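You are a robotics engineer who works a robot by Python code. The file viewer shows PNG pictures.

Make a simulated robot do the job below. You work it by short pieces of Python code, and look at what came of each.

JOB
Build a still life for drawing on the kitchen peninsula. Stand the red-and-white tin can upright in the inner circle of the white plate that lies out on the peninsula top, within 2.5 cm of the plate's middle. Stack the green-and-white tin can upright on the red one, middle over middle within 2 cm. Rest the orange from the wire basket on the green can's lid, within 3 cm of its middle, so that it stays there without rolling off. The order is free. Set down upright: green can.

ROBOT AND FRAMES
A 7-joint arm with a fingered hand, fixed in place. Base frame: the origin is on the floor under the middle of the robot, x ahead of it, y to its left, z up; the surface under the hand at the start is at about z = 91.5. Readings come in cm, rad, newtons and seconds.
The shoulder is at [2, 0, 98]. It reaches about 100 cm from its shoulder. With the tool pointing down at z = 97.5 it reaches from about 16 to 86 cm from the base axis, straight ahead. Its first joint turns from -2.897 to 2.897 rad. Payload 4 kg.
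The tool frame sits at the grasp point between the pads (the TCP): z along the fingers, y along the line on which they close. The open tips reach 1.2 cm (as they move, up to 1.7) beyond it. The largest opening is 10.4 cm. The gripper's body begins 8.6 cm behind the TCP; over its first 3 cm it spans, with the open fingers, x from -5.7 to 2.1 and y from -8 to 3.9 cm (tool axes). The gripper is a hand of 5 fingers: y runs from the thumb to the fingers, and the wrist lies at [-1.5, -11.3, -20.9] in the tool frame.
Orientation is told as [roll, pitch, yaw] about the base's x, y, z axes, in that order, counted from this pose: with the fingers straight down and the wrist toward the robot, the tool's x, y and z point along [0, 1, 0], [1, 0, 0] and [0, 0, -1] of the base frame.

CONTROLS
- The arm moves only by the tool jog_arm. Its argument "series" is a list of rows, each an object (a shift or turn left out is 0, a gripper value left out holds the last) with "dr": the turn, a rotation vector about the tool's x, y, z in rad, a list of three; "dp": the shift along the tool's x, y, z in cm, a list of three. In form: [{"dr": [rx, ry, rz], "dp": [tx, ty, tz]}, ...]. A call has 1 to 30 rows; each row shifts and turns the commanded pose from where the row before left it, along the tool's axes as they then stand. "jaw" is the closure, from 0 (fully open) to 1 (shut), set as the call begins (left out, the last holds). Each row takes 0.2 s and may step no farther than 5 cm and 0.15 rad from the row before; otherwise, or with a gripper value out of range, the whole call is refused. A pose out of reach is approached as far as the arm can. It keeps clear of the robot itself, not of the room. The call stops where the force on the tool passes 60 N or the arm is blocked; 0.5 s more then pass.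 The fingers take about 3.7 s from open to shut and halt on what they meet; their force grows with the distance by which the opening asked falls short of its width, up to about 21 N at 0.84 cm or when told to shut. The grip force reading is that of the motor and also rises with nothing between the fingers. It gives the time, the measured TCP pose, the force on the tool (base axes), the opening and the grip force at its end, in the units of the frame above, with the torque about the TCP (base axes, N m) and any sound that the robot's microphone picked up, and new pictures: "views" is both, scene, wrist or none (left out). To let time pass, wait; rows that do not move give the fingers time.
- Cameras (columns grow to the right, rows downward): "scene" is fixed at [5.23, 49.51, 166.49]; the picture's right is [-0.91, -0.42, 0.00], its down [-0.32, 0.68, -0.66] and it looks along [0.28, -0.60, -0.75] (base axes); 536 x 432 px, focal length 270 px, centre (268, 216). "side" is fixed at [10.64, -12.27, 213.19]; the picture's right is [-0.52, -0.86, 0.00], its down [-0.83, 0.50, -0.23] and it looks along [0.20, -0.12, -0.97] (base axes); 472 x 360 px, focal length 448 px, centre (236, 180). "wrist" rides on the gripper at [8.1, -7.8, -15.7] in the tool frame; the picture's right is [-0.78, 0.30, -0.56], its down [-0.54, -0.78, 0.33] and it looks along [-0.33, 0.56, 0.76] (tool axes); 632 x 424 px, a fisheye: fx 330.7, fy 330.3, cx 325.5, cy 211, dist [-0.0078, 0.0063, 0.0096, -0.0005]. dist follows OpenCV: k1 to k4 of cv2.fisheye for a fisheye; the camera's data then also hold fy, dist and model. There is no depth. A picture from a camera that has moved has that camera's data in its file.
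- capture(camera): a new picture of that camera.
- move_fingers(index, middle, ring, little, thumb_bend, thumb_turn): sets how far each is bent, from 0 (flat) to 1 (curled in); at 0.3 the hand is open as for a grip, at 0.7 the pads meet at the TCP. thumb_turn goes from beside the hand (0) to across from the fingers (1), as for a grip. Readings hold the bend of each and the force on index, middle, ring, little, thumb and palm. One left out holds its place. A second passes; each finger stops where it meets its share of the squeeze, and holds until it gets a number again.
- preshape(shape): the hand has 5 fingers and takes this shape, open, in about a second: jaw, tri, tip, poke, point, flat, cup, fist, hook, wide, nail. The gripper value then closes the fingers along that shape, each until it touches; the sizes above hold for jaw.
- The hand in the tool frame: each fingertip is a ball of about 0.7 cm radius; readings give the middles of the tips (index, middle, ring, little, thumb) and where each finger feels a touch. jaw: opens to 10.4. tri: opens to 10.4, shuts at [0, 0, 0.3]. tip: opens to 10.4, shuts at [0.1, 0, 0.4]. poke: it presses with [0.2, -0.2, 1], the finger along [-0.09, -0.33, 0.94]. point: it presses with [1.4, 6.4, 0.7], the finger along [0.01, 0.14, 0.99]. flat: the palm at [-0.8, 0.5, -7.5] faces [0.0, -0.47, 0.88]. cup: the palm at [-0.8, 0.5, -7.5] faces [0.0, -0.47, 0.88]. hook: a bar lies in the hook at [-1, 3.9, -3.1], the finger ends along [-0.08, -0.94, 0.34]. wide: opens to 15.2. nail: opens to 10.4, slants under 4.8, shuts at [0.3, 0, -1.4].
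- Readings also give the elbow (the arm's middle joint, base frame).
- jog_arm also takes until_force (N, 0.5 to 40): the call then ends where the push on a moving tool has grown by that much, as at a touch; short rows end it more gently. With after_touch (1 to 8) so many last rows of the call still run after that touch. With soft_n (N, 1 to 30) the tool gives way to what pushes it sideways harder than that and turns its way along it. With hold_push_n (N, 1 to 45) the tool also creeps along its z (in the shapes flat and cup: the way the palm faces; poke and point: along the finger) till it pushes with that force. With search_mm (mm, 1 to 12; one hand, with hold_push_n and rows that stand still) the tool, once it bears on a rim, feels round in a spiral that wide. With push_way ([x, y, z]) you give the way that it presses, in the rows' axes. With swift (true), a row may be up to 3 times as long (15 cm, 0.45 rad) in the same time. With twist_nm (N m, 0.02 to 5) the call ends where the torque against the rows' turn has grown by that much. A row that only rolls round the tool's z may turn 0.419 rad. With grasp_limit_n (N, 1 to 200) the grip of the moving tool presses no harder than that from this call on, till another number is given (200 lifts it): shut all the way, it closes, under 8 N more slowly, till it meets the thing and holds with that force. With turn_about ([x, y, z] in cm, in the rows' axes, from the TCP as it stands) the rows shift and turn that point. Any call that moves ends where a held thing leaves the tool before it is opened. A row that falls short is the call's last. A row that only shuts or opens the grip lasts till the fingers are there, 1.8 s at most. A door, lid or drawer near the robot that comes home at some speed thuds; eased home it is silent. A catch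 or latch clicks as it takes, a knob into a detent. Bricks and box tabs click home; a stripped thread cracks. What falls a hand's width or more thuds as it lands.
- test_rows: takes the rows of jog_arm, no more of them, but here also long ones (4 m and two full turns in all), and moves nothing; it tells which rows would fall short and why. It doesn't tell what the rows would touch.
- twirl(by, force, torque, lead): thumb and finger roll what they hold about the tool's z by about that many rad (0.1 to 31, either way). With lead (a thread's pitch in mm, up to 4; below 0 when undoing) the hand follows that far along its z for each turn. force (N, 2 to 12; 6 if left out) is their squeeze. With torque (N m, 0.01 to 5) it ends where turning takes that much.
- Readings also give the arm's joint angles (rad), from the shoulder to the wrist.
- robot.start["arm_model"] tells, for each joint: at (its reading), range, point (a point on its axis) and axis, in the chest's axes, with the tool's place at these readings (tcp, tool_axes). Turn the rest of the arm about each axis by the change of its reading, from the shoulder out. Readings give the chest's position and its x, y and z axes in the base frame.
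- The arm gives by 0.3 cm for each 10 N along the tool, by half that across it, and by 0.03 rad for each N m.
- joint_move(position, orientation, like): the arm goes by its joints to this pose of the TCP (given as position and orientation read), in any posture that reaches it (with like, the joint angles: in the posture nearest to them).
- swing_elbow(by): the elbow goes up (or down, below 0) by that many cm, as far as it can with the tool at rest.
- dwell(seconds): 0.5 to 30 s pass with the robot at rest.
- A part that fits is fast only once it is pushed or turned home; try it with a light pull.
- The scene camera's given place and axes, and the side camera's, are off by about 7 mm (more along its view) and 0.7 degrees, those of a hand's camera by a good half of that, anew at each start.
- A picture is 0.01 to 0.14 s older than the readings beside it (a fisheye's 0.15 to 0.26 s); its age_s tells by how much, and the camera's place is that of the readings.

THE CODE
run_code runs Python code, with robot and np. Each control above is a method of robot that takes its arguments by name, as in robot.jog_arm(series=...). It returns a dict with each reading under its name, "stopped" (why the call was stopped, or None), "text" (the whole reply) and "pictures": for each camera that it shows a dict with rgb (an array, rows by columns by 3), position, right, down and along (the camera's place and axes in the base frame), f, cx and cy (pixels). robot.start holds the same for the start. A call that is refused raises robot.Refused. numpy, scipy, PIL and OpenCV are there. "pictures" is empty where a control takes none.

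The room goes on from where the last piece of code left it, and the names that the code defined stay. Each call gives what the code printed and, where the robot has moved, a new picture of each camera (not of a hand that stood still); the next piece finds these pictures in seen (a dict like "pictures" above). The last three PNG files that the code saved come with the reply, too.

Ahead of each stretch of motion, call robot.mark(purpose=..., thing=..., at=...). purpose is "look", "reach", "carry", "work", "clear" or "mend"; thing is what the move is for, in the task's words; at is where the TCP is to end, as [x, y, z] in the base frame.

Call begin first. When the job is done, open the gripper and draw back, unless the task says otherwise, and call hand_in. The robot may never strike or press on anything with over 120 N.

Request:
begin()

```text
The code runs in /workdir/runs/start0.
t: 0.0
position: [40.23, -5.17, 123.29]
orientation: [-0.001, 0.001, -0.002]
ft_force: [0.1, 0.5, 0.7]
moment: [0.02, -0.02, -0.02]
opening: 10.37
grasp_force: 0.0
shape: jaw
bend: [0.3, 0.3, 0.3, 0.3, 0.3, 0.97]
finger forces: [0.0, 0.0, 0.1, 0.0, 0.0, 0.0]
fingertips: [[0.54, 5.73, 0.34], [-1.14, 5.89, 0.43], [-2.76, 5.89, -0.02], [-4.28, 5.63, -1.94], [0.09, -5.94, 0.23]]
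joint angles: [-0.705, -0.339, -0.634, 1.566, -0.234, 1.201, 0.045]
elbow: [-7.74, -8.17, 133.91]
chest position: [-0.05, 0.0, 97.97]
chest axes: [[1.0, -0.0002, 0.0], [0.0002, 1.0, 0.0], [0.0, 0.0, 1.0]]
at 0 s; pictures: scene, wrist, side
```

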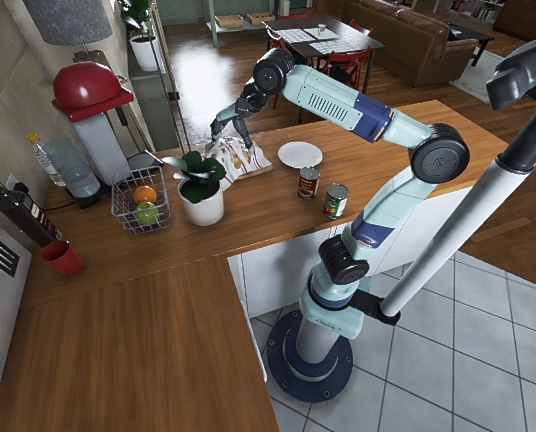

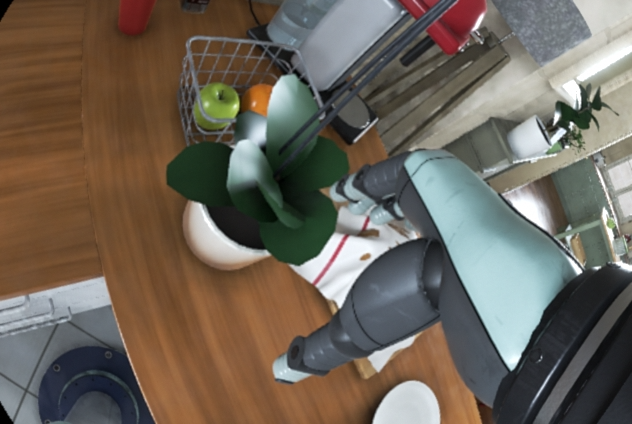

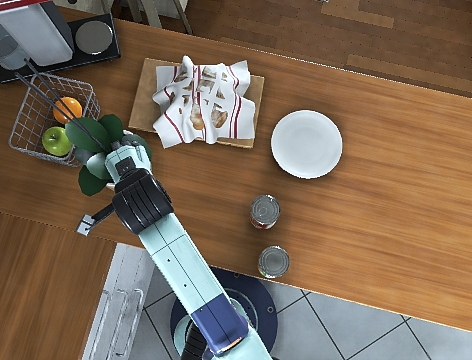

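```python
import numpy as np, cv2
from PIL import Image
s=robot.start
print(s.keys())
for k,v in s['pictures'].items():
    print(k,{a:(b if a!='rgb' else b.shape) for a,b in v.items()})
print(s['arm_model'])
def crop(p,box,sc,name):
    im=Image.fromarray(p['rgb']).crop(box)
    im=im.resize((im.width*sc,im.height*sc),Image.BICUBIC); im.save(name)
P=s['pictures']
crop(P['scene'],(0,0,536,432),2,'a.png')
crop(P['side'],(0,0,472,360),3,'b.png')
crop(P['wrist'],(0,0,632,424),2,'c.png')
```

```text
dict_keys(['stopped', 'text', 't', 'position', 'orientation', 'ft_force', 'moment', 'opening', 'grasp_force', 'shape', 'bend', 'finger forces', 'fingertips', 'joint angles', 'elbow', 'chest position', 'chest axes', 'pictures', 'arm_model'])
scene {'position': array([  5.23,  49.51, 166.49]), 'right': array([-0.9074, -0.4202,  0.    ]), 'down': array([-0.3165,  0.6834, -0.6579]), 'along': array([ 0.2765, -0.597 , -0.7531]), 'f': 270.0, 'cx': 268.0, 'cy': 216.0, 'age_s': 0.102, 'rgb': (432, 536, 3)}
wrist {'position': array([ 32.57,   3.14, 138.98]), 'right': array([ 0.2939, -0.7767,  0.5571]), 'down': array([-0.7769, -0.5336, -0.3342]), 'along': array([ 0.5568, -0.3345, -0.7603]), 'f': 330.7, 'cx': 325.5, 'cy': 211.0, 'fy': 330.3, 'dist': array([-0.0078,  0.0063,  0.0096, -0.0005]), 'model': 'fisheye', 'age_s': 0.201, 'rgb': (424, 632, 3)}
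side {'position': array([ 10.64, -12.27, 213.19]), 'right': array([-0.5163, -0.8564,  0.    ]), 'down': array([-0.8329,  0.5022, -0.2325]), 'along': array([ 0.1991, -0.1201, -0.9726]), 'f': 447.9, 'cx': 236.0, 'cy': 180.0, 'age_s': 0.129, 'rgb': (360, 472, 3)}
{'at': [-0.70564, -0.3379, -0.63338, 1.56626, -0.23422, 1.20009, 0.0459], 'range': [[-2.86234, 2.86234], [-1.46608, 2.05949], [-2.56563, 2.56563], [0.03491, 2.6529], [-2.86234, 2.86234], [-2.00713, 2.00713], [-3.00197, 3.00197]], 'point': [[2.0, 0.0, -19.0], [2.0, 0.0, 0.0], [-0.88, -2.45, 10.76], [-7.59, -8.17, 35.85], [4.1, -7.66, 39.15], [28.95, -6.59, 46.17], [33.17, -6.59, 40.58]], 'axis': [[0.0, 0.0, -1.0], [-0.6485, 0.7613, 0.0], [-0.2523, -0.215, 0.9435], [-0.0977, 0.9757, 0.1962], [0.9615, 0.0417, 0.2715], [-0.0354, 0.999, -0.0278], [0.6022, -0.0009, -0.7983]], 'slides': [False, False, False, False, False, False, False], 'tcp': [40.31, -5.1, 25.25], 'tool_axes': [[0.0012, 1.0, -0.0002], [1.0, -0.0012, 0.0005], [0.0005, -0.0002, -1.0]]}
at 0 s; pictures: a.png, b.png, c.png
```

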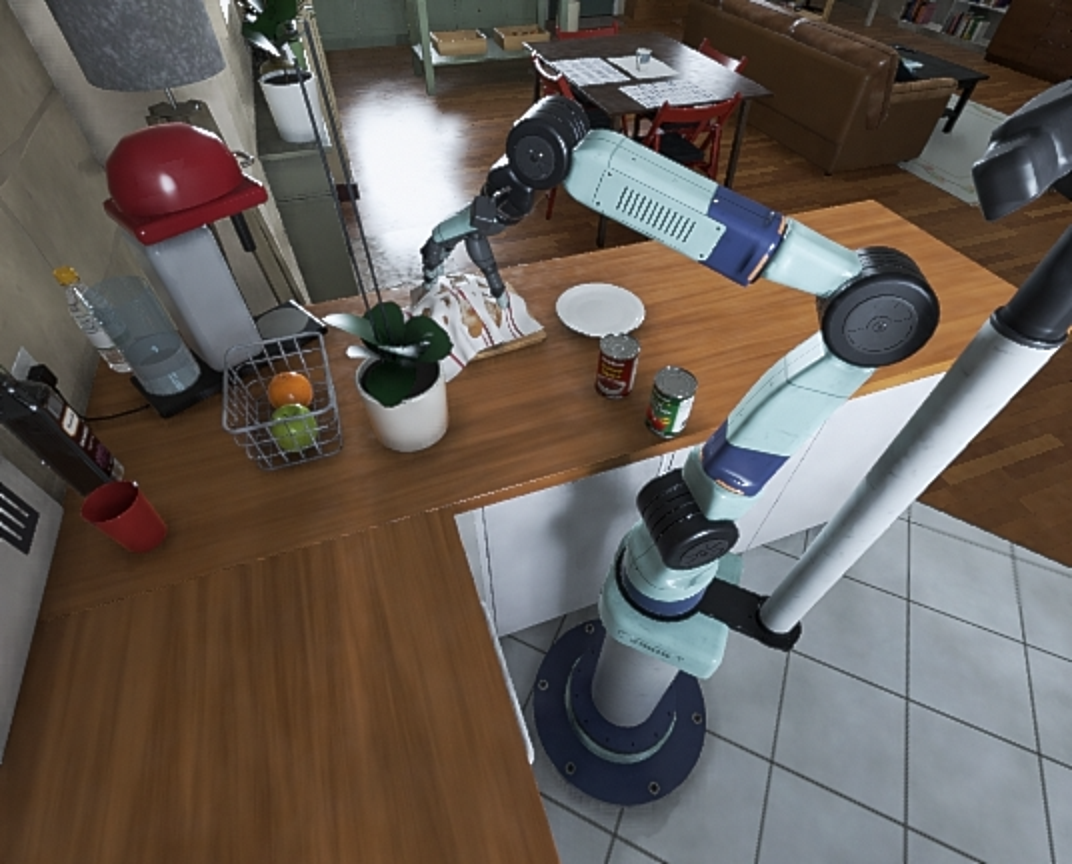

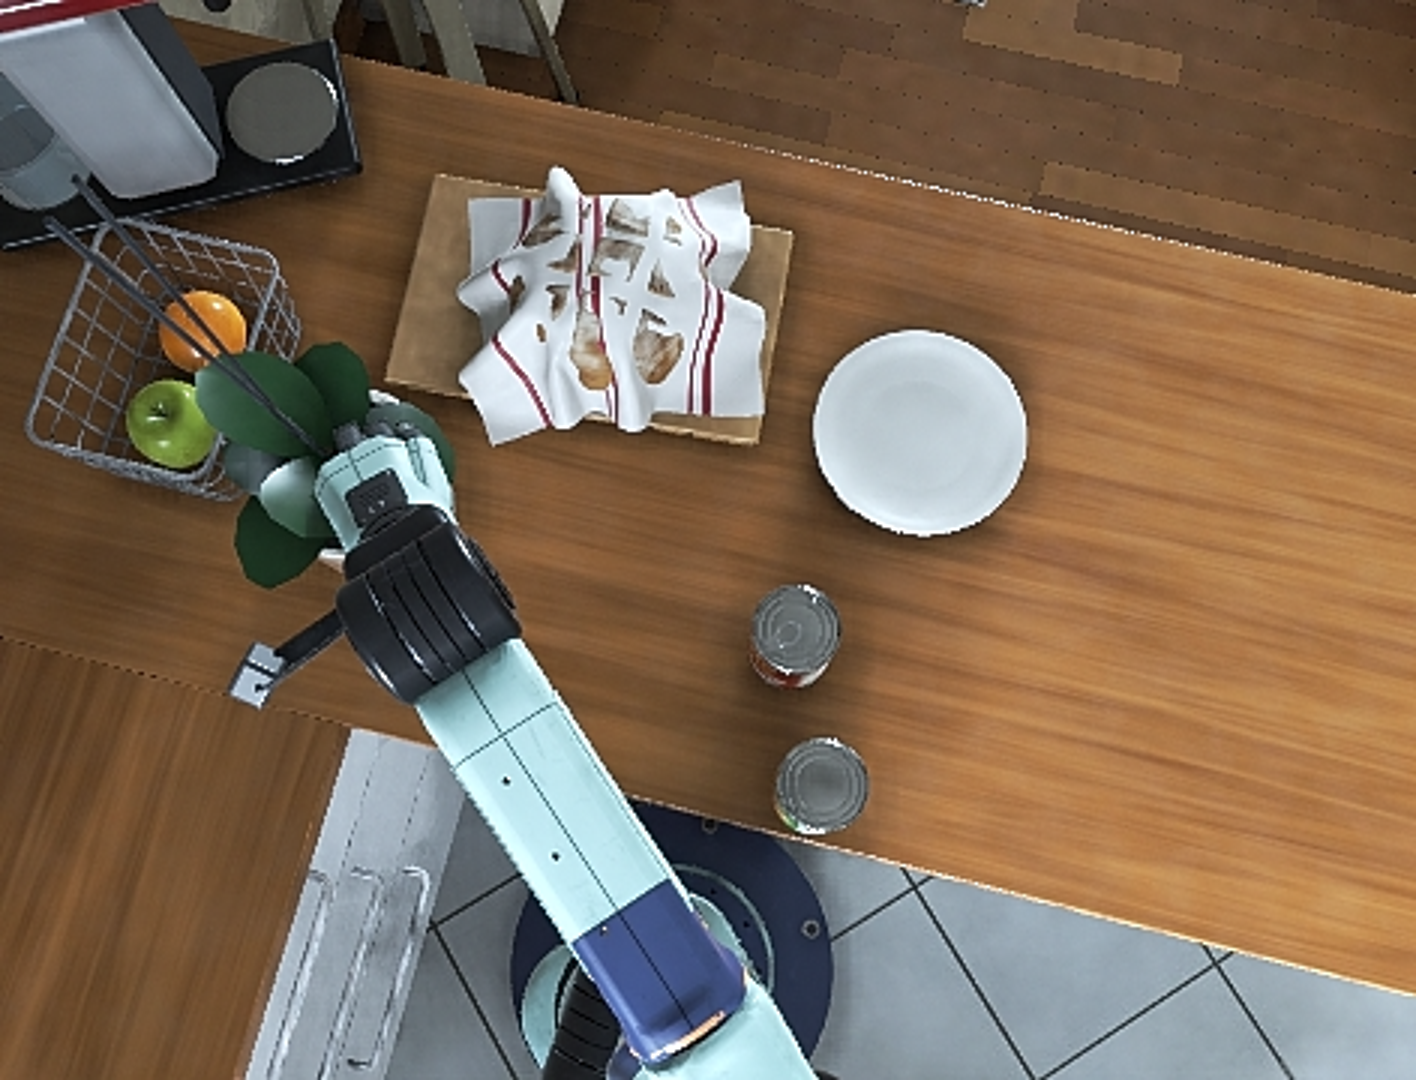

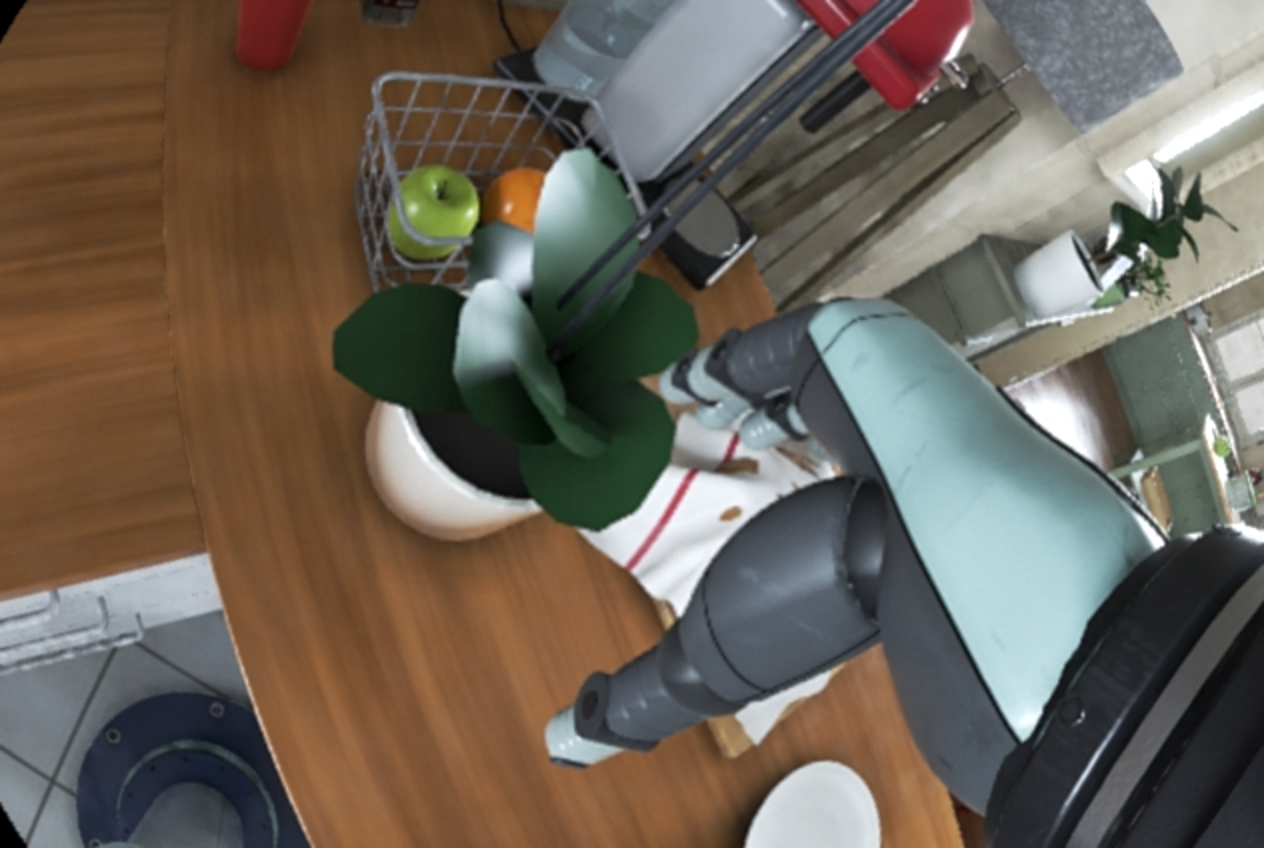

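```python
from PIL import ImageDraw
from scipy.spatial.transform import Rotation as Rot
from scipy.optimize import least_squares
def ray(p,u,v):
    if p.get('model')=='fisheye':
        K=np.array([[p['f'],0,p['cx']],[0,p['fy'],p['cy']],[0,0,1.]])
        x,y=(u-p['cx'])/p['f'],(v-p['cy'])/p['fy']
        td=np.hypot(x,y); t=td; k=p['dist']
        for _ in range(20):
            t=t-(t*(1+k[0]*t**2+k[1]*t**4+k[2]*t**6+k[3]*t**8)-td)/(1+3*k[0]*t**2+5*k[1]*t**4+7*k[2]*t**6+9*k[3]*t**8)
        s_=np.sin(t)/max(td,1e-9)
        d=x*s_*p['right']+y*s_*p['down']+np.cos(t)*p['along']
    else:
        d=(u-p['cx'])/p['f']*p['right']+(v-p['cy'])/p['f']*p['down']+p['along']
    return np.array(p['position'],float),d/np.linalg.norm(d)
def proj(p,X):
    X=np.atleast_2d(X)-p['position']
    x,y,z=X@p['right'],X@p['down'],X@p['along']
    if p.get('model')=='fisheye':
        r=np.hypot(x,y); t=np.arctan2(r,z);k=p['dist']
        td=t*(1+k[0]*t**2+k[1]*t**4+k[2]*t**6+k[3]*t**8)
        return np.c_[p['cx']+p['f']*td*x/np.maximum(r,1e-9),p['cy']+p['fy']*td*y/np.maximum(r,1e-9)]
    return np.c_[p['cx']+p['f']*x/z,p['cy']+p['f']*y/z]
def onz(p,u,v,z):
    o,d=ray(p,u,v); return o+d*(z-o[2])/d[2]
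def tri(*obs):
    A=np.zeros((3,3));b=np.zeros(3);R=[]
    for p,u,v in obs:
        o,d=ray(p,u,v);M=np.eye(3)-np.outer(d,d);A+=M;b+=M@o;R.append((o,M))
    X=np.linalg.solve(A,b)
    return X.round(2),[round(float(np.linalg.norm(M@(X-o))),2) for o,M in R]
def zoom(p,box,sc,name,curves=(),pts=(),step=10):
    im=Image.fromarray(p['rgb']).crop(box)
    im=im.resize((im.width*sc,im.height*sc),Image.BICUBIC)
    d=ImageDraw.Draw(im)
    f=lambda uv:((uv[0]+.5-box[0])*sc,(uv[1]+.5-box[1])*sc)
    for u in range((box[0]//step+1)*step,box[2],step):
        x=f((u,0))[0]; d.line([(x,0),(x,8)],fill='yellow'); d.text((x-8,9),str(u),fill='yellow')
    for v in range((box[1]//step+1)*step,box[3],step):
        y=f((0,v))[1]; d.line([(0,y),(8,y)],fill='yellow'); d.text((9,y-5),str(v),fill='yellow')
    for c in curves:
        d.line([f(q) for q in proj(p,c)],fill='cyan',width=1)
    for q in pts:
        x,y=f(proj(p,q)[0]); d.ellipse([x-3,y-3,x+3,y+3],outline='magenta')
    im.save(name)
def circ(c,r,n=48):
    a=np.linspace(0,2*np.pi,n); return np.c_[c[0]+r*np.cos(a),c[1]+r*np.sin(a),np.full(n,c[2])]
zoom(P['scene'],(270,130,370,230),10,'a.png')
zoom(P['side'],(230,100,360,290),6,'b.png')
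zoom(P['scene'],(95,0,275,245),5,'c.png')
```

```text
at 0 s; pictures: a.png, b.png, c.png
```

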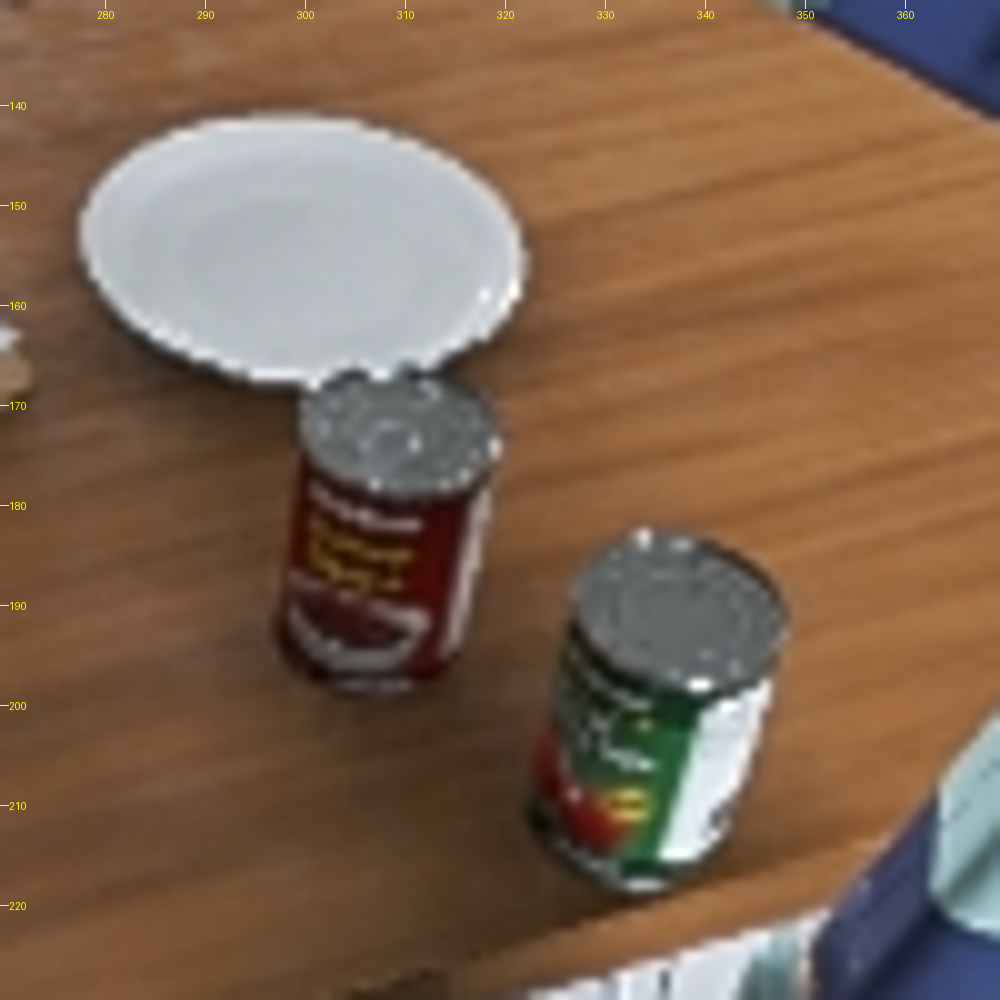

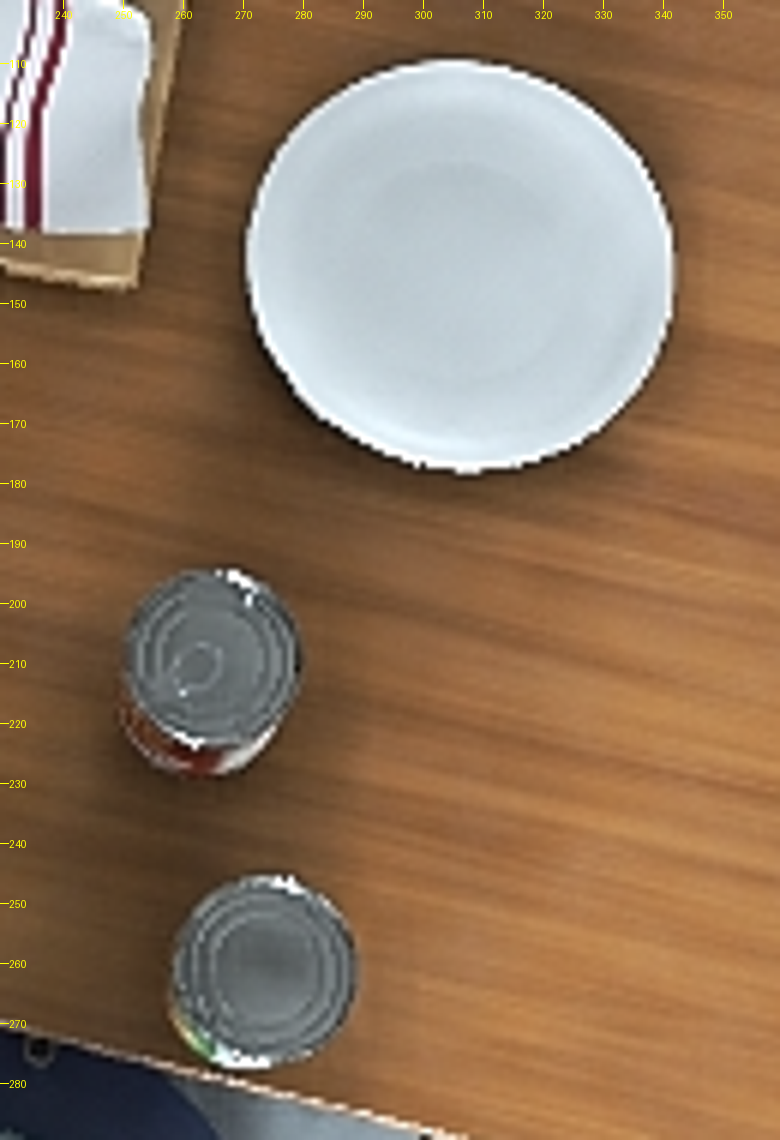

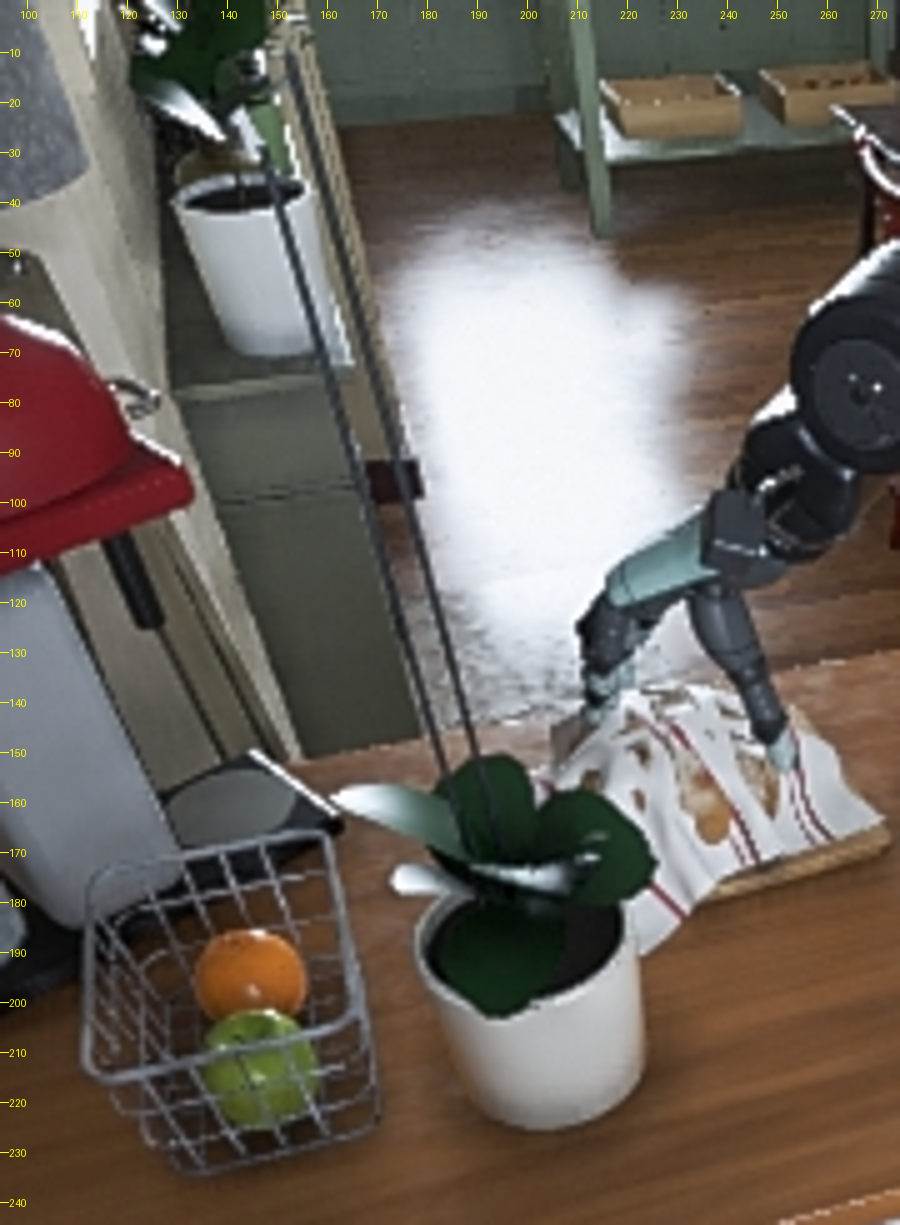

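```python
S,D,W=P['scene'],P['side'],P['wrist']
print('red top',tri((S,309.5,172.5),(D,264.8,209)))
print('green top',tri((S,337.5,190.6),(D,273.7,260.7)))
print('plate',tri((S,299.8,154.4),(D,306.2,143.7)))
print('orange',tri((S,144.5,195),(D,67.5,110)),tri((S,144.5,195),(D,67.5,110),(W,260,103)))
print('apple',tri((S,146.5,213),(D,56.5,140.5)),tri((S,146.5,213),(D,56.5,140.5),(W,216.5,105.5)))
print('stake1',tri((S,152.3,10.5),(D,26,59)),tri((S,147.5,29.5),(D,16,73)))
print('stake2',tri((S,152.3,10.5),(D,16,73)),tri((S,147.5,29.5),(D,26,59)))
zoom(S,(100,150,230,245),9,'a.png')
zoom(D,(0,45,160,205),7,'b.png')
zoom(W,(160,20,390,280),5,'c.png',step=20)
```

```text
red top (array([ 23.77, -28.38, 101.2 ]), [0.43, 0.43])
green top (array([ 11.69, -23.48, 100.96]), [0.43, 0.43])
plate (array([ 34.68, -49.71,  91.94]), [0.44, 0.44])
orange (array([76.65,  3.43, 95.95]), [0.44, 0.44]) (array([76.55,  3.55, 95.7 ]), [0.63, 0.35, 0.49])
apple (array([70.18,  9.99, 95.66]), [0.35, 0.35]) (array([70.28,  9.85, 95.27]), [0.53, 0.23, 0.35])
stake1 (array([ 55.3 ,  -2.45, 152.43]), [0.16, 0.16]) (array([ 55.64,   0.19, 149.8 ]), [0.04, 0.04])
stake2 (array([ 53.44,  -0.4 , 153.03]), [0.05, 0.05]) (array([ 57.7 ,  -1.95, 149.03]), [0.07, 0.07])
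at 0 s; pictures: a.png, b.png, c.png
```

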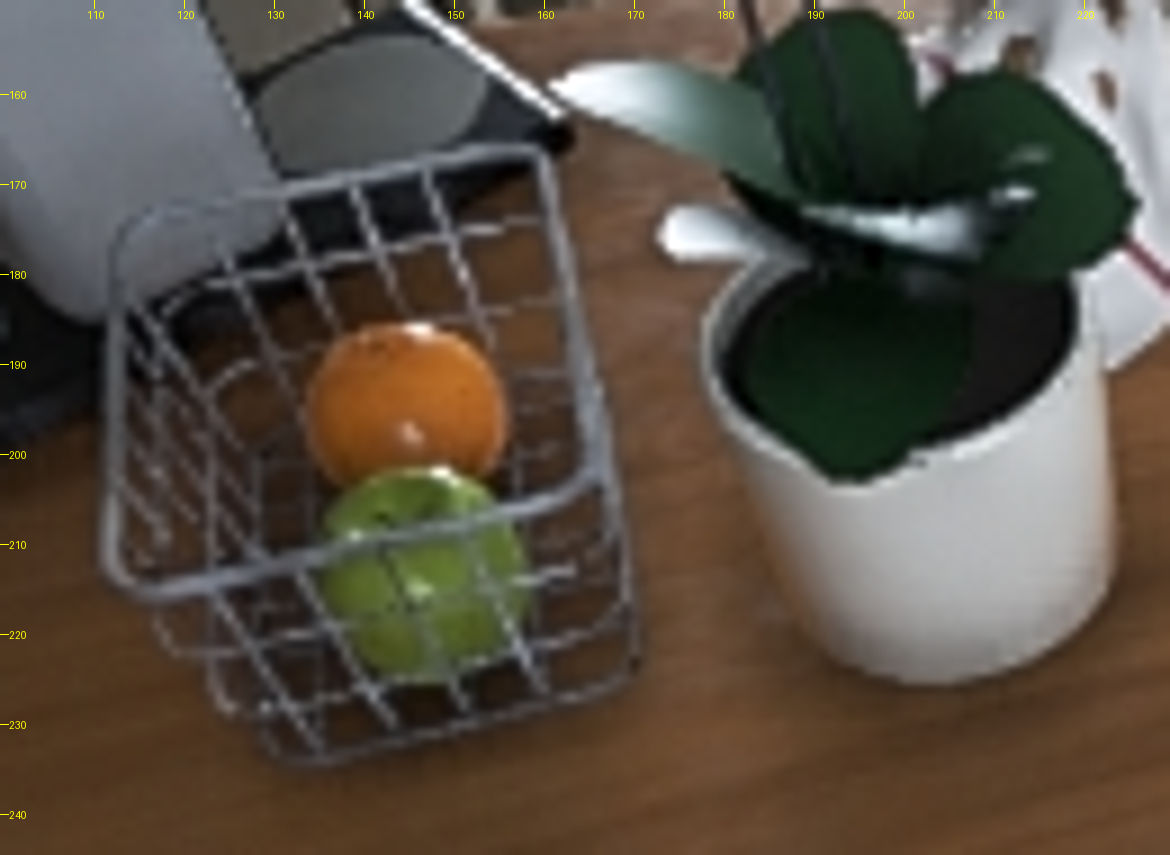

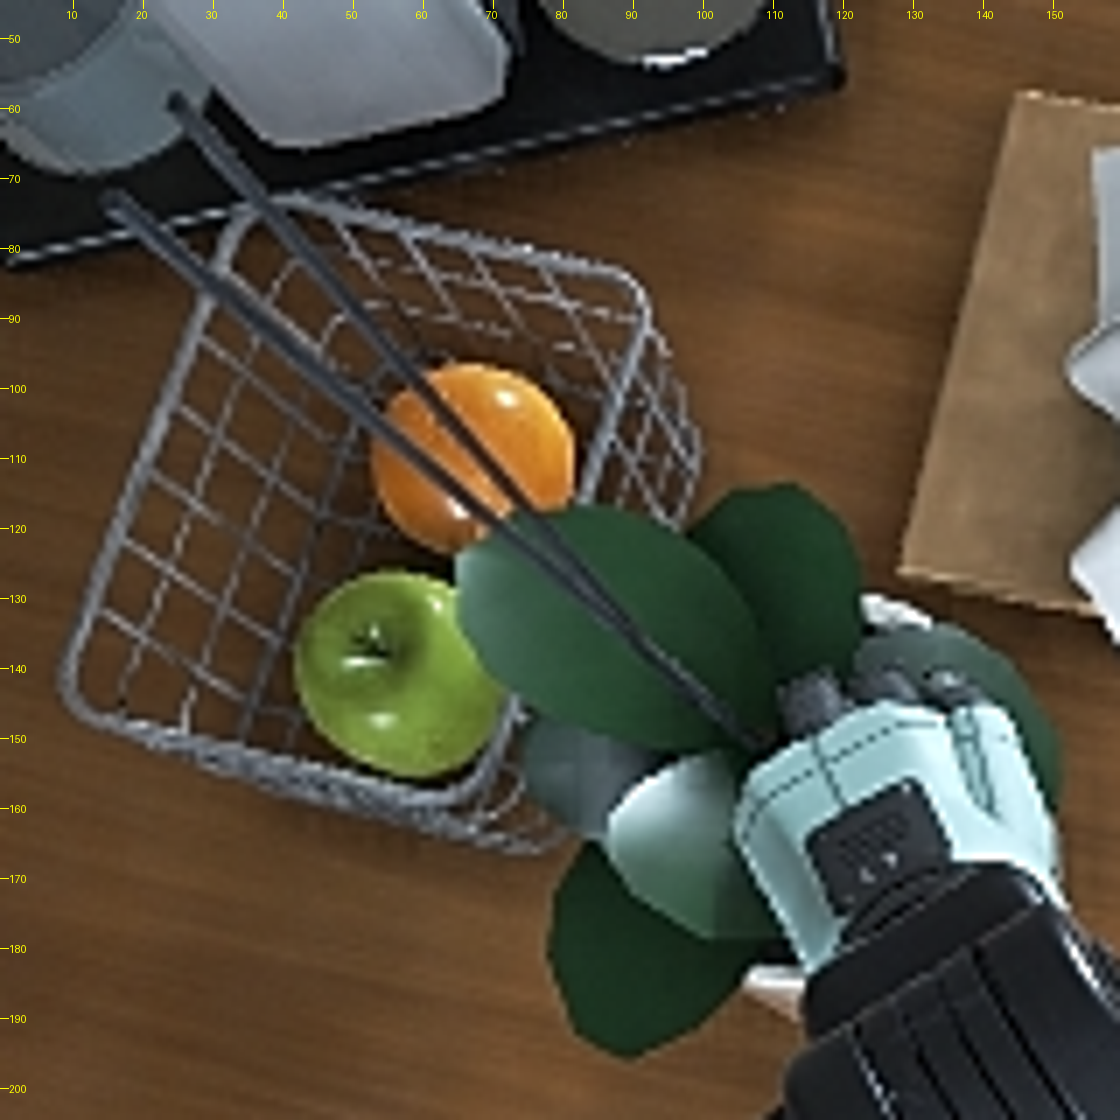

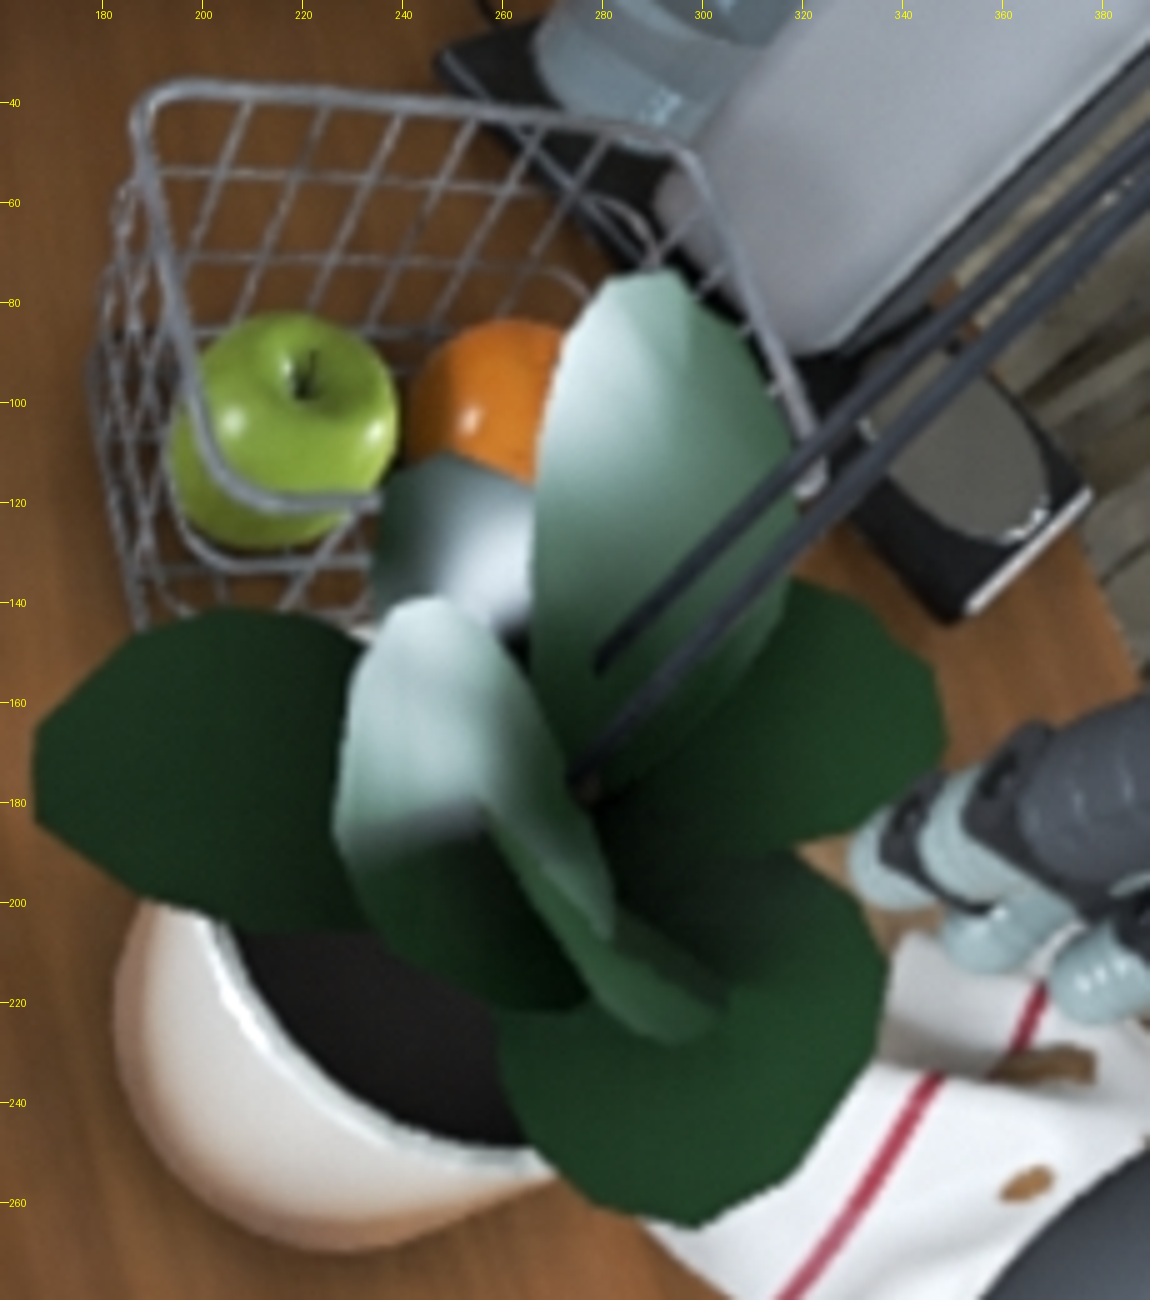

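```python
from scipy.interpolate import CubicSpline, PchipInterpolator
R0=np.array([[0,1,0],[1,0,0],[0,0,-1.]]).T
def Rof(rpy): return Rot.from_euler('xyz',rpy).as_matrix()@R0
def rpyof(R): return Rot.from_matrix(R@R0.T).as_euler('xyz')
def Ryaw(deg): return Rof([0,0,np.radians(deg)])
AM=s['arm_model']; CH=np.array(s['chest position'])
def fk(q):
    T=np.eye(4); pts=[]
    for i in range(7):
        a=np.array(AM['axis'][i]); a=a/np.linalg.norm(a); p=np.array(AM['point'][i])
        pts.append(T[:3,:3]@p+T[:3,3]+CH)
        R=Rot.from_rotvec(a*(q[i]-AM['at'][i])).as_matrix()
        M=np.eye(4);M[:3,:3]=R;M[:3,3]=p-R@p;T=T@M
    return T[:3,:3]@np.array(AM['tcp'])+T[:3,3]+CH, T[:3,:3]@np.array(AM['tool_axes']).T, np.array(pts)
last=s
def pose(r=None):
    r=r or last
    return np.array(r['position'],float),Rof(r['orientation'])
def torows(p0,Ra,poses):
    rows=[];p,R=p0,Ra
    for p1,R1 in poses:
        rows.append({'dp':[float(x) for x in R.T@(p1-p)],'dr':[float(x) for x in Rot.from_matrix(R.T@R1).as_rotvec()]});p,R=p1,R1
    return rows
def path(wps,vmax=3.5,wmax=0.11,start=None,nmin=3):
    p0,Ra=start or pose()
    Ps=[p0]+[np.array(w[0],float) for w in wps]; Rs=[Ra]+[w[1] for w in wps]
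    E=np.unwrap(np.array([rpyof(R) for R in Rs]),axis=0)
    Y=np.c_[np.array(Ps),E]
    seg=[max(np.linalg.norm(Ps[i+1]-Ps[i])/vmax,Rot.from_matrix(Rs[i].T@Rs[i+1]).magnitude()/wmax,1e-3) for i in range(len(wps))]
    t=np.r_[0,np.cumsum(seg)]
    f=PchipInterpolator(t,Y)
    tt=np.linspace(0,t[-1],400);YY=f(tt)
    rr=Rot.from_euler('xyz',YY[:,3:])
    ds=np.maximum(np.linalg.norm(np.diff(YY[:,:3],axis=0),axis=1)/vmax,(rr[:-1].inv()*rr[1:]).magnitude()/wmax)
    L=np.r_[0,np.cumsum(ds)]
    n=nmin
    while True:
        k=np.arange(n); w=np.minimum(1,np.minimum((k+1)/3.,(n-k)/3.5))
        if w.sum()>=L[-1]: break
        n+=1
    sL=np.cumsum(w)/w.sum()*L[-1]
    Z=f(np.interp(sL,L,tt))
    poses=[(z[:3],Rof(z[3:])) for z in Z]
    return torows(p0,Ra,poses),poses
def show(r):
    for k in ['stopped','t','position','orientation','ft_force','moment','opening','grasp_force','bend','finger forces','fingertips','joint angles','elbow']:
        print(k,r.get(k))
def go(wps,vmax=3.5,wmax=0.11,nmin=3,**kw):
    global last
    rows,_=path(wps,vmax,wmax,nmin=nmin)
    assert len(rows)<=30,len(rows)
    last=robot.jog_arm(series=rows,**kw); print(last['text']); return last
Rc=Ryaw(-52)
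red=np.array([23.8,-28.4,101.8])
tg=red+Rc@np.array([0.8,0,0])+[0,0,7]
rows,ps=path([((tg+[2.5,3.8,7]),Ryaw(-45)),(tg,Rc)])
print(len(rows),[p.round(1).tolist() for p,_ in ps])
print(robot.test_rows(series=rows))
print('leaf tips',tri((S,160.5,159),(D,65,125),(W,290,74)),tri((S,172.5,175),(D,75,150),(W,247,110)),tri((S,194,203),(D,88,195),(W,166,175)),tri((S,195,151),(D,112,113.5),(W,347,155)))
```

```text
13 [[39.7, -5.9, 123.3], [38.6, -7.5, 123.2], [36.9, -9.8, 122.9], [35.3, -12.1, 122.4], [33.6, -14.5, 121.7], [31.9, -16.9, 120.6], [30.2, -19.3, 119.3], [28.6, -21.7, 117.8], [27.1, -23.9, 116.0], [25.9, -25.7, 113.7], [25.1, -26.9, 111.3], [24.6, -27.6, 109.6], [24.4, -27.9, 108.8]]
{'stopped': None, 'text': 'every row is in reach\nfingertips at the last pose, as now bent (base frame): [[28.6, -32.0, 108.4], [27.3, -33.2, 108.3], [26.0, -34.2, 108.7], [24.7, -35.0, 110.6], [20.9, -23.2, 108.5]]', 'every row is in reach': '', 'fingertips at the last pose, as now bent (base frame)': [[28.6, -32.0, 108.4], [27.3, -33.2, 108.3], [26.0, -34.2, 108.7], [24.7, -35.0, 110.6], [20.9, -23.2, 108.5]], 'pictures': {}}
leaf tips (array([ 62.1 ,   2.79, 116.27]), [0.5, 0.28, 0.25]) (array([ 57.37,   4.18, 112.68]), [0.77, 0.49, 0.32]) (array([ 48.16,   7.45, 107.64]), [1.01, 0.75, 0.27]) (array([ 59.25,  -8.01, 113.79]), [0.81, 0.7, 0.11])
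at 0 s; pictures: scene, wrist, side
```

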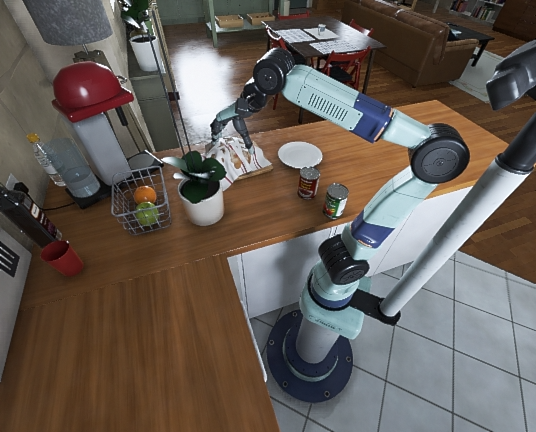

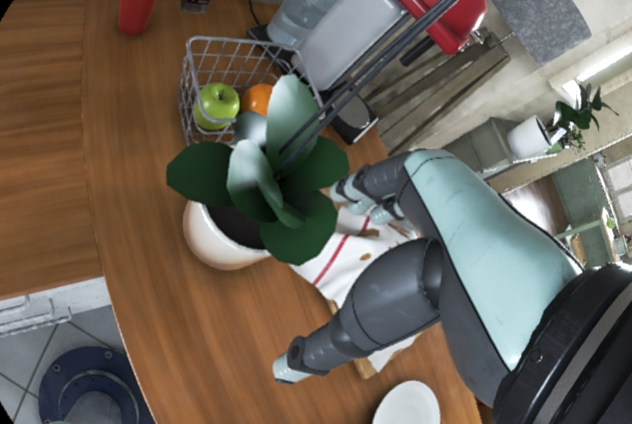

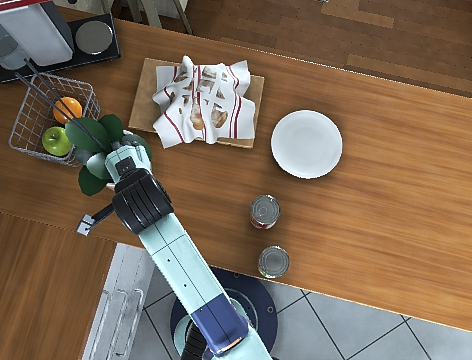

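```python
robot.mark(purpose='reach',thing='red-and-white tin can',at=[float(x) for x in tg])
r=go([((tg+[2.5,3.8,7]),Ryaw(-45)),(tg,Rc)])
print(tg)
LOG=[(s,P)]
```

```text
t: 3.2
position: [24.55, -27.8, 108.78]
orientation: [0.007, 0.003, -0.902]
ft_force: [-0.2, 0.8, 0.9]
moment: [-0.02, 0.0, 0.03]
opening: 10.37
grasp_force: 0.1
shape: jaw
bend: [0.3, 0.3, 0.3, 0.3, 0.3, 0.97]
finger forces: [0.0, 0.0, 0.0, 0.1, 0.1, 0.1]
fingertips: [[0.54, 5.73, 0.34], [-1.14, 5.89, 0.43], [-2.76, 5.89, -0.02], [-4.28, 5.63, -1.94], [0.09, -5.94, 0.23]]
joint angles: [-0.424, -0.7, -0.784, 2.03, -0.878, 1.129, 0.721]
elbow: [-20.32, -10.06, 126.84]
joints allow a turn about the tool's z of: [0.0, -2.618]
chest position: [-0.05, 0.0, 97.97]
chest axes: [[1.0, 0.0, 0.0], [0.0, 1.0, 0.0], [0.0, 0.0, 1.0]]
[ 24.4304086  -27.90747082 108.8       ]
at 3 s; pictures: scene, wrist, side
```

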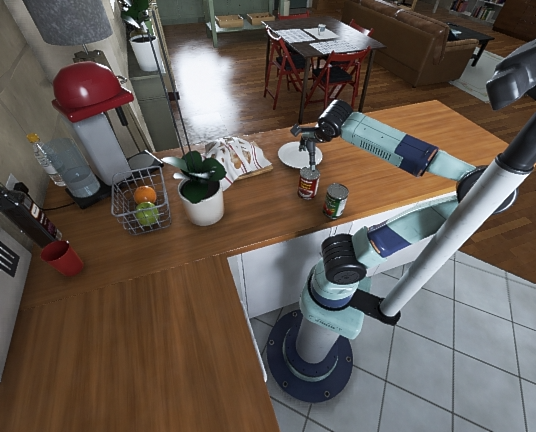

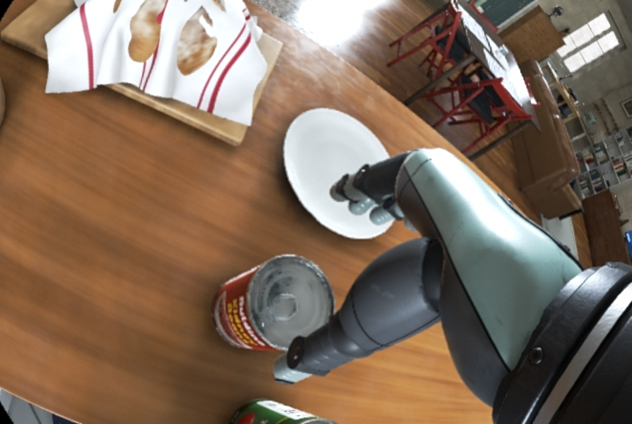

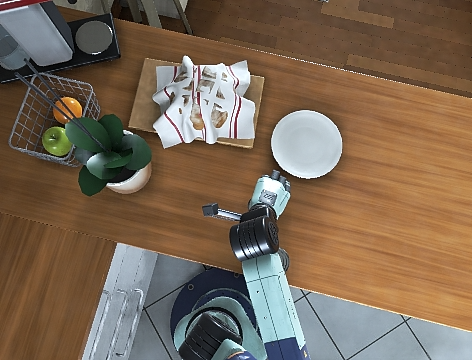

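```python
P1=dict(seen);LOG.append((last,P1));W1=P1['wrist']
def tips(r):
    p,R=pose(r); return p+np.array(r['fingertips'])@R.T
zoom(W1,(195,235,355,424),6,'a.png',curves=[circ([23.8,-28.4,101.8],3.7),circ([23.8,-28.4,91.5],3.7),circ([11.7,-23.5,91.5],3.8),circ([11.7,-23.5,101.8],3.8)],pts=tips(last))
zoom(W1,(210,20,420,250),5,'b.png',curves=[circ([34.5,-49.4,93.2],10)],pts=tips(last))
zoom(W1,(195,235,355,424),6,'c.png')
```

```text
at 3 s; pictures: a.png, b.png, c.png
```

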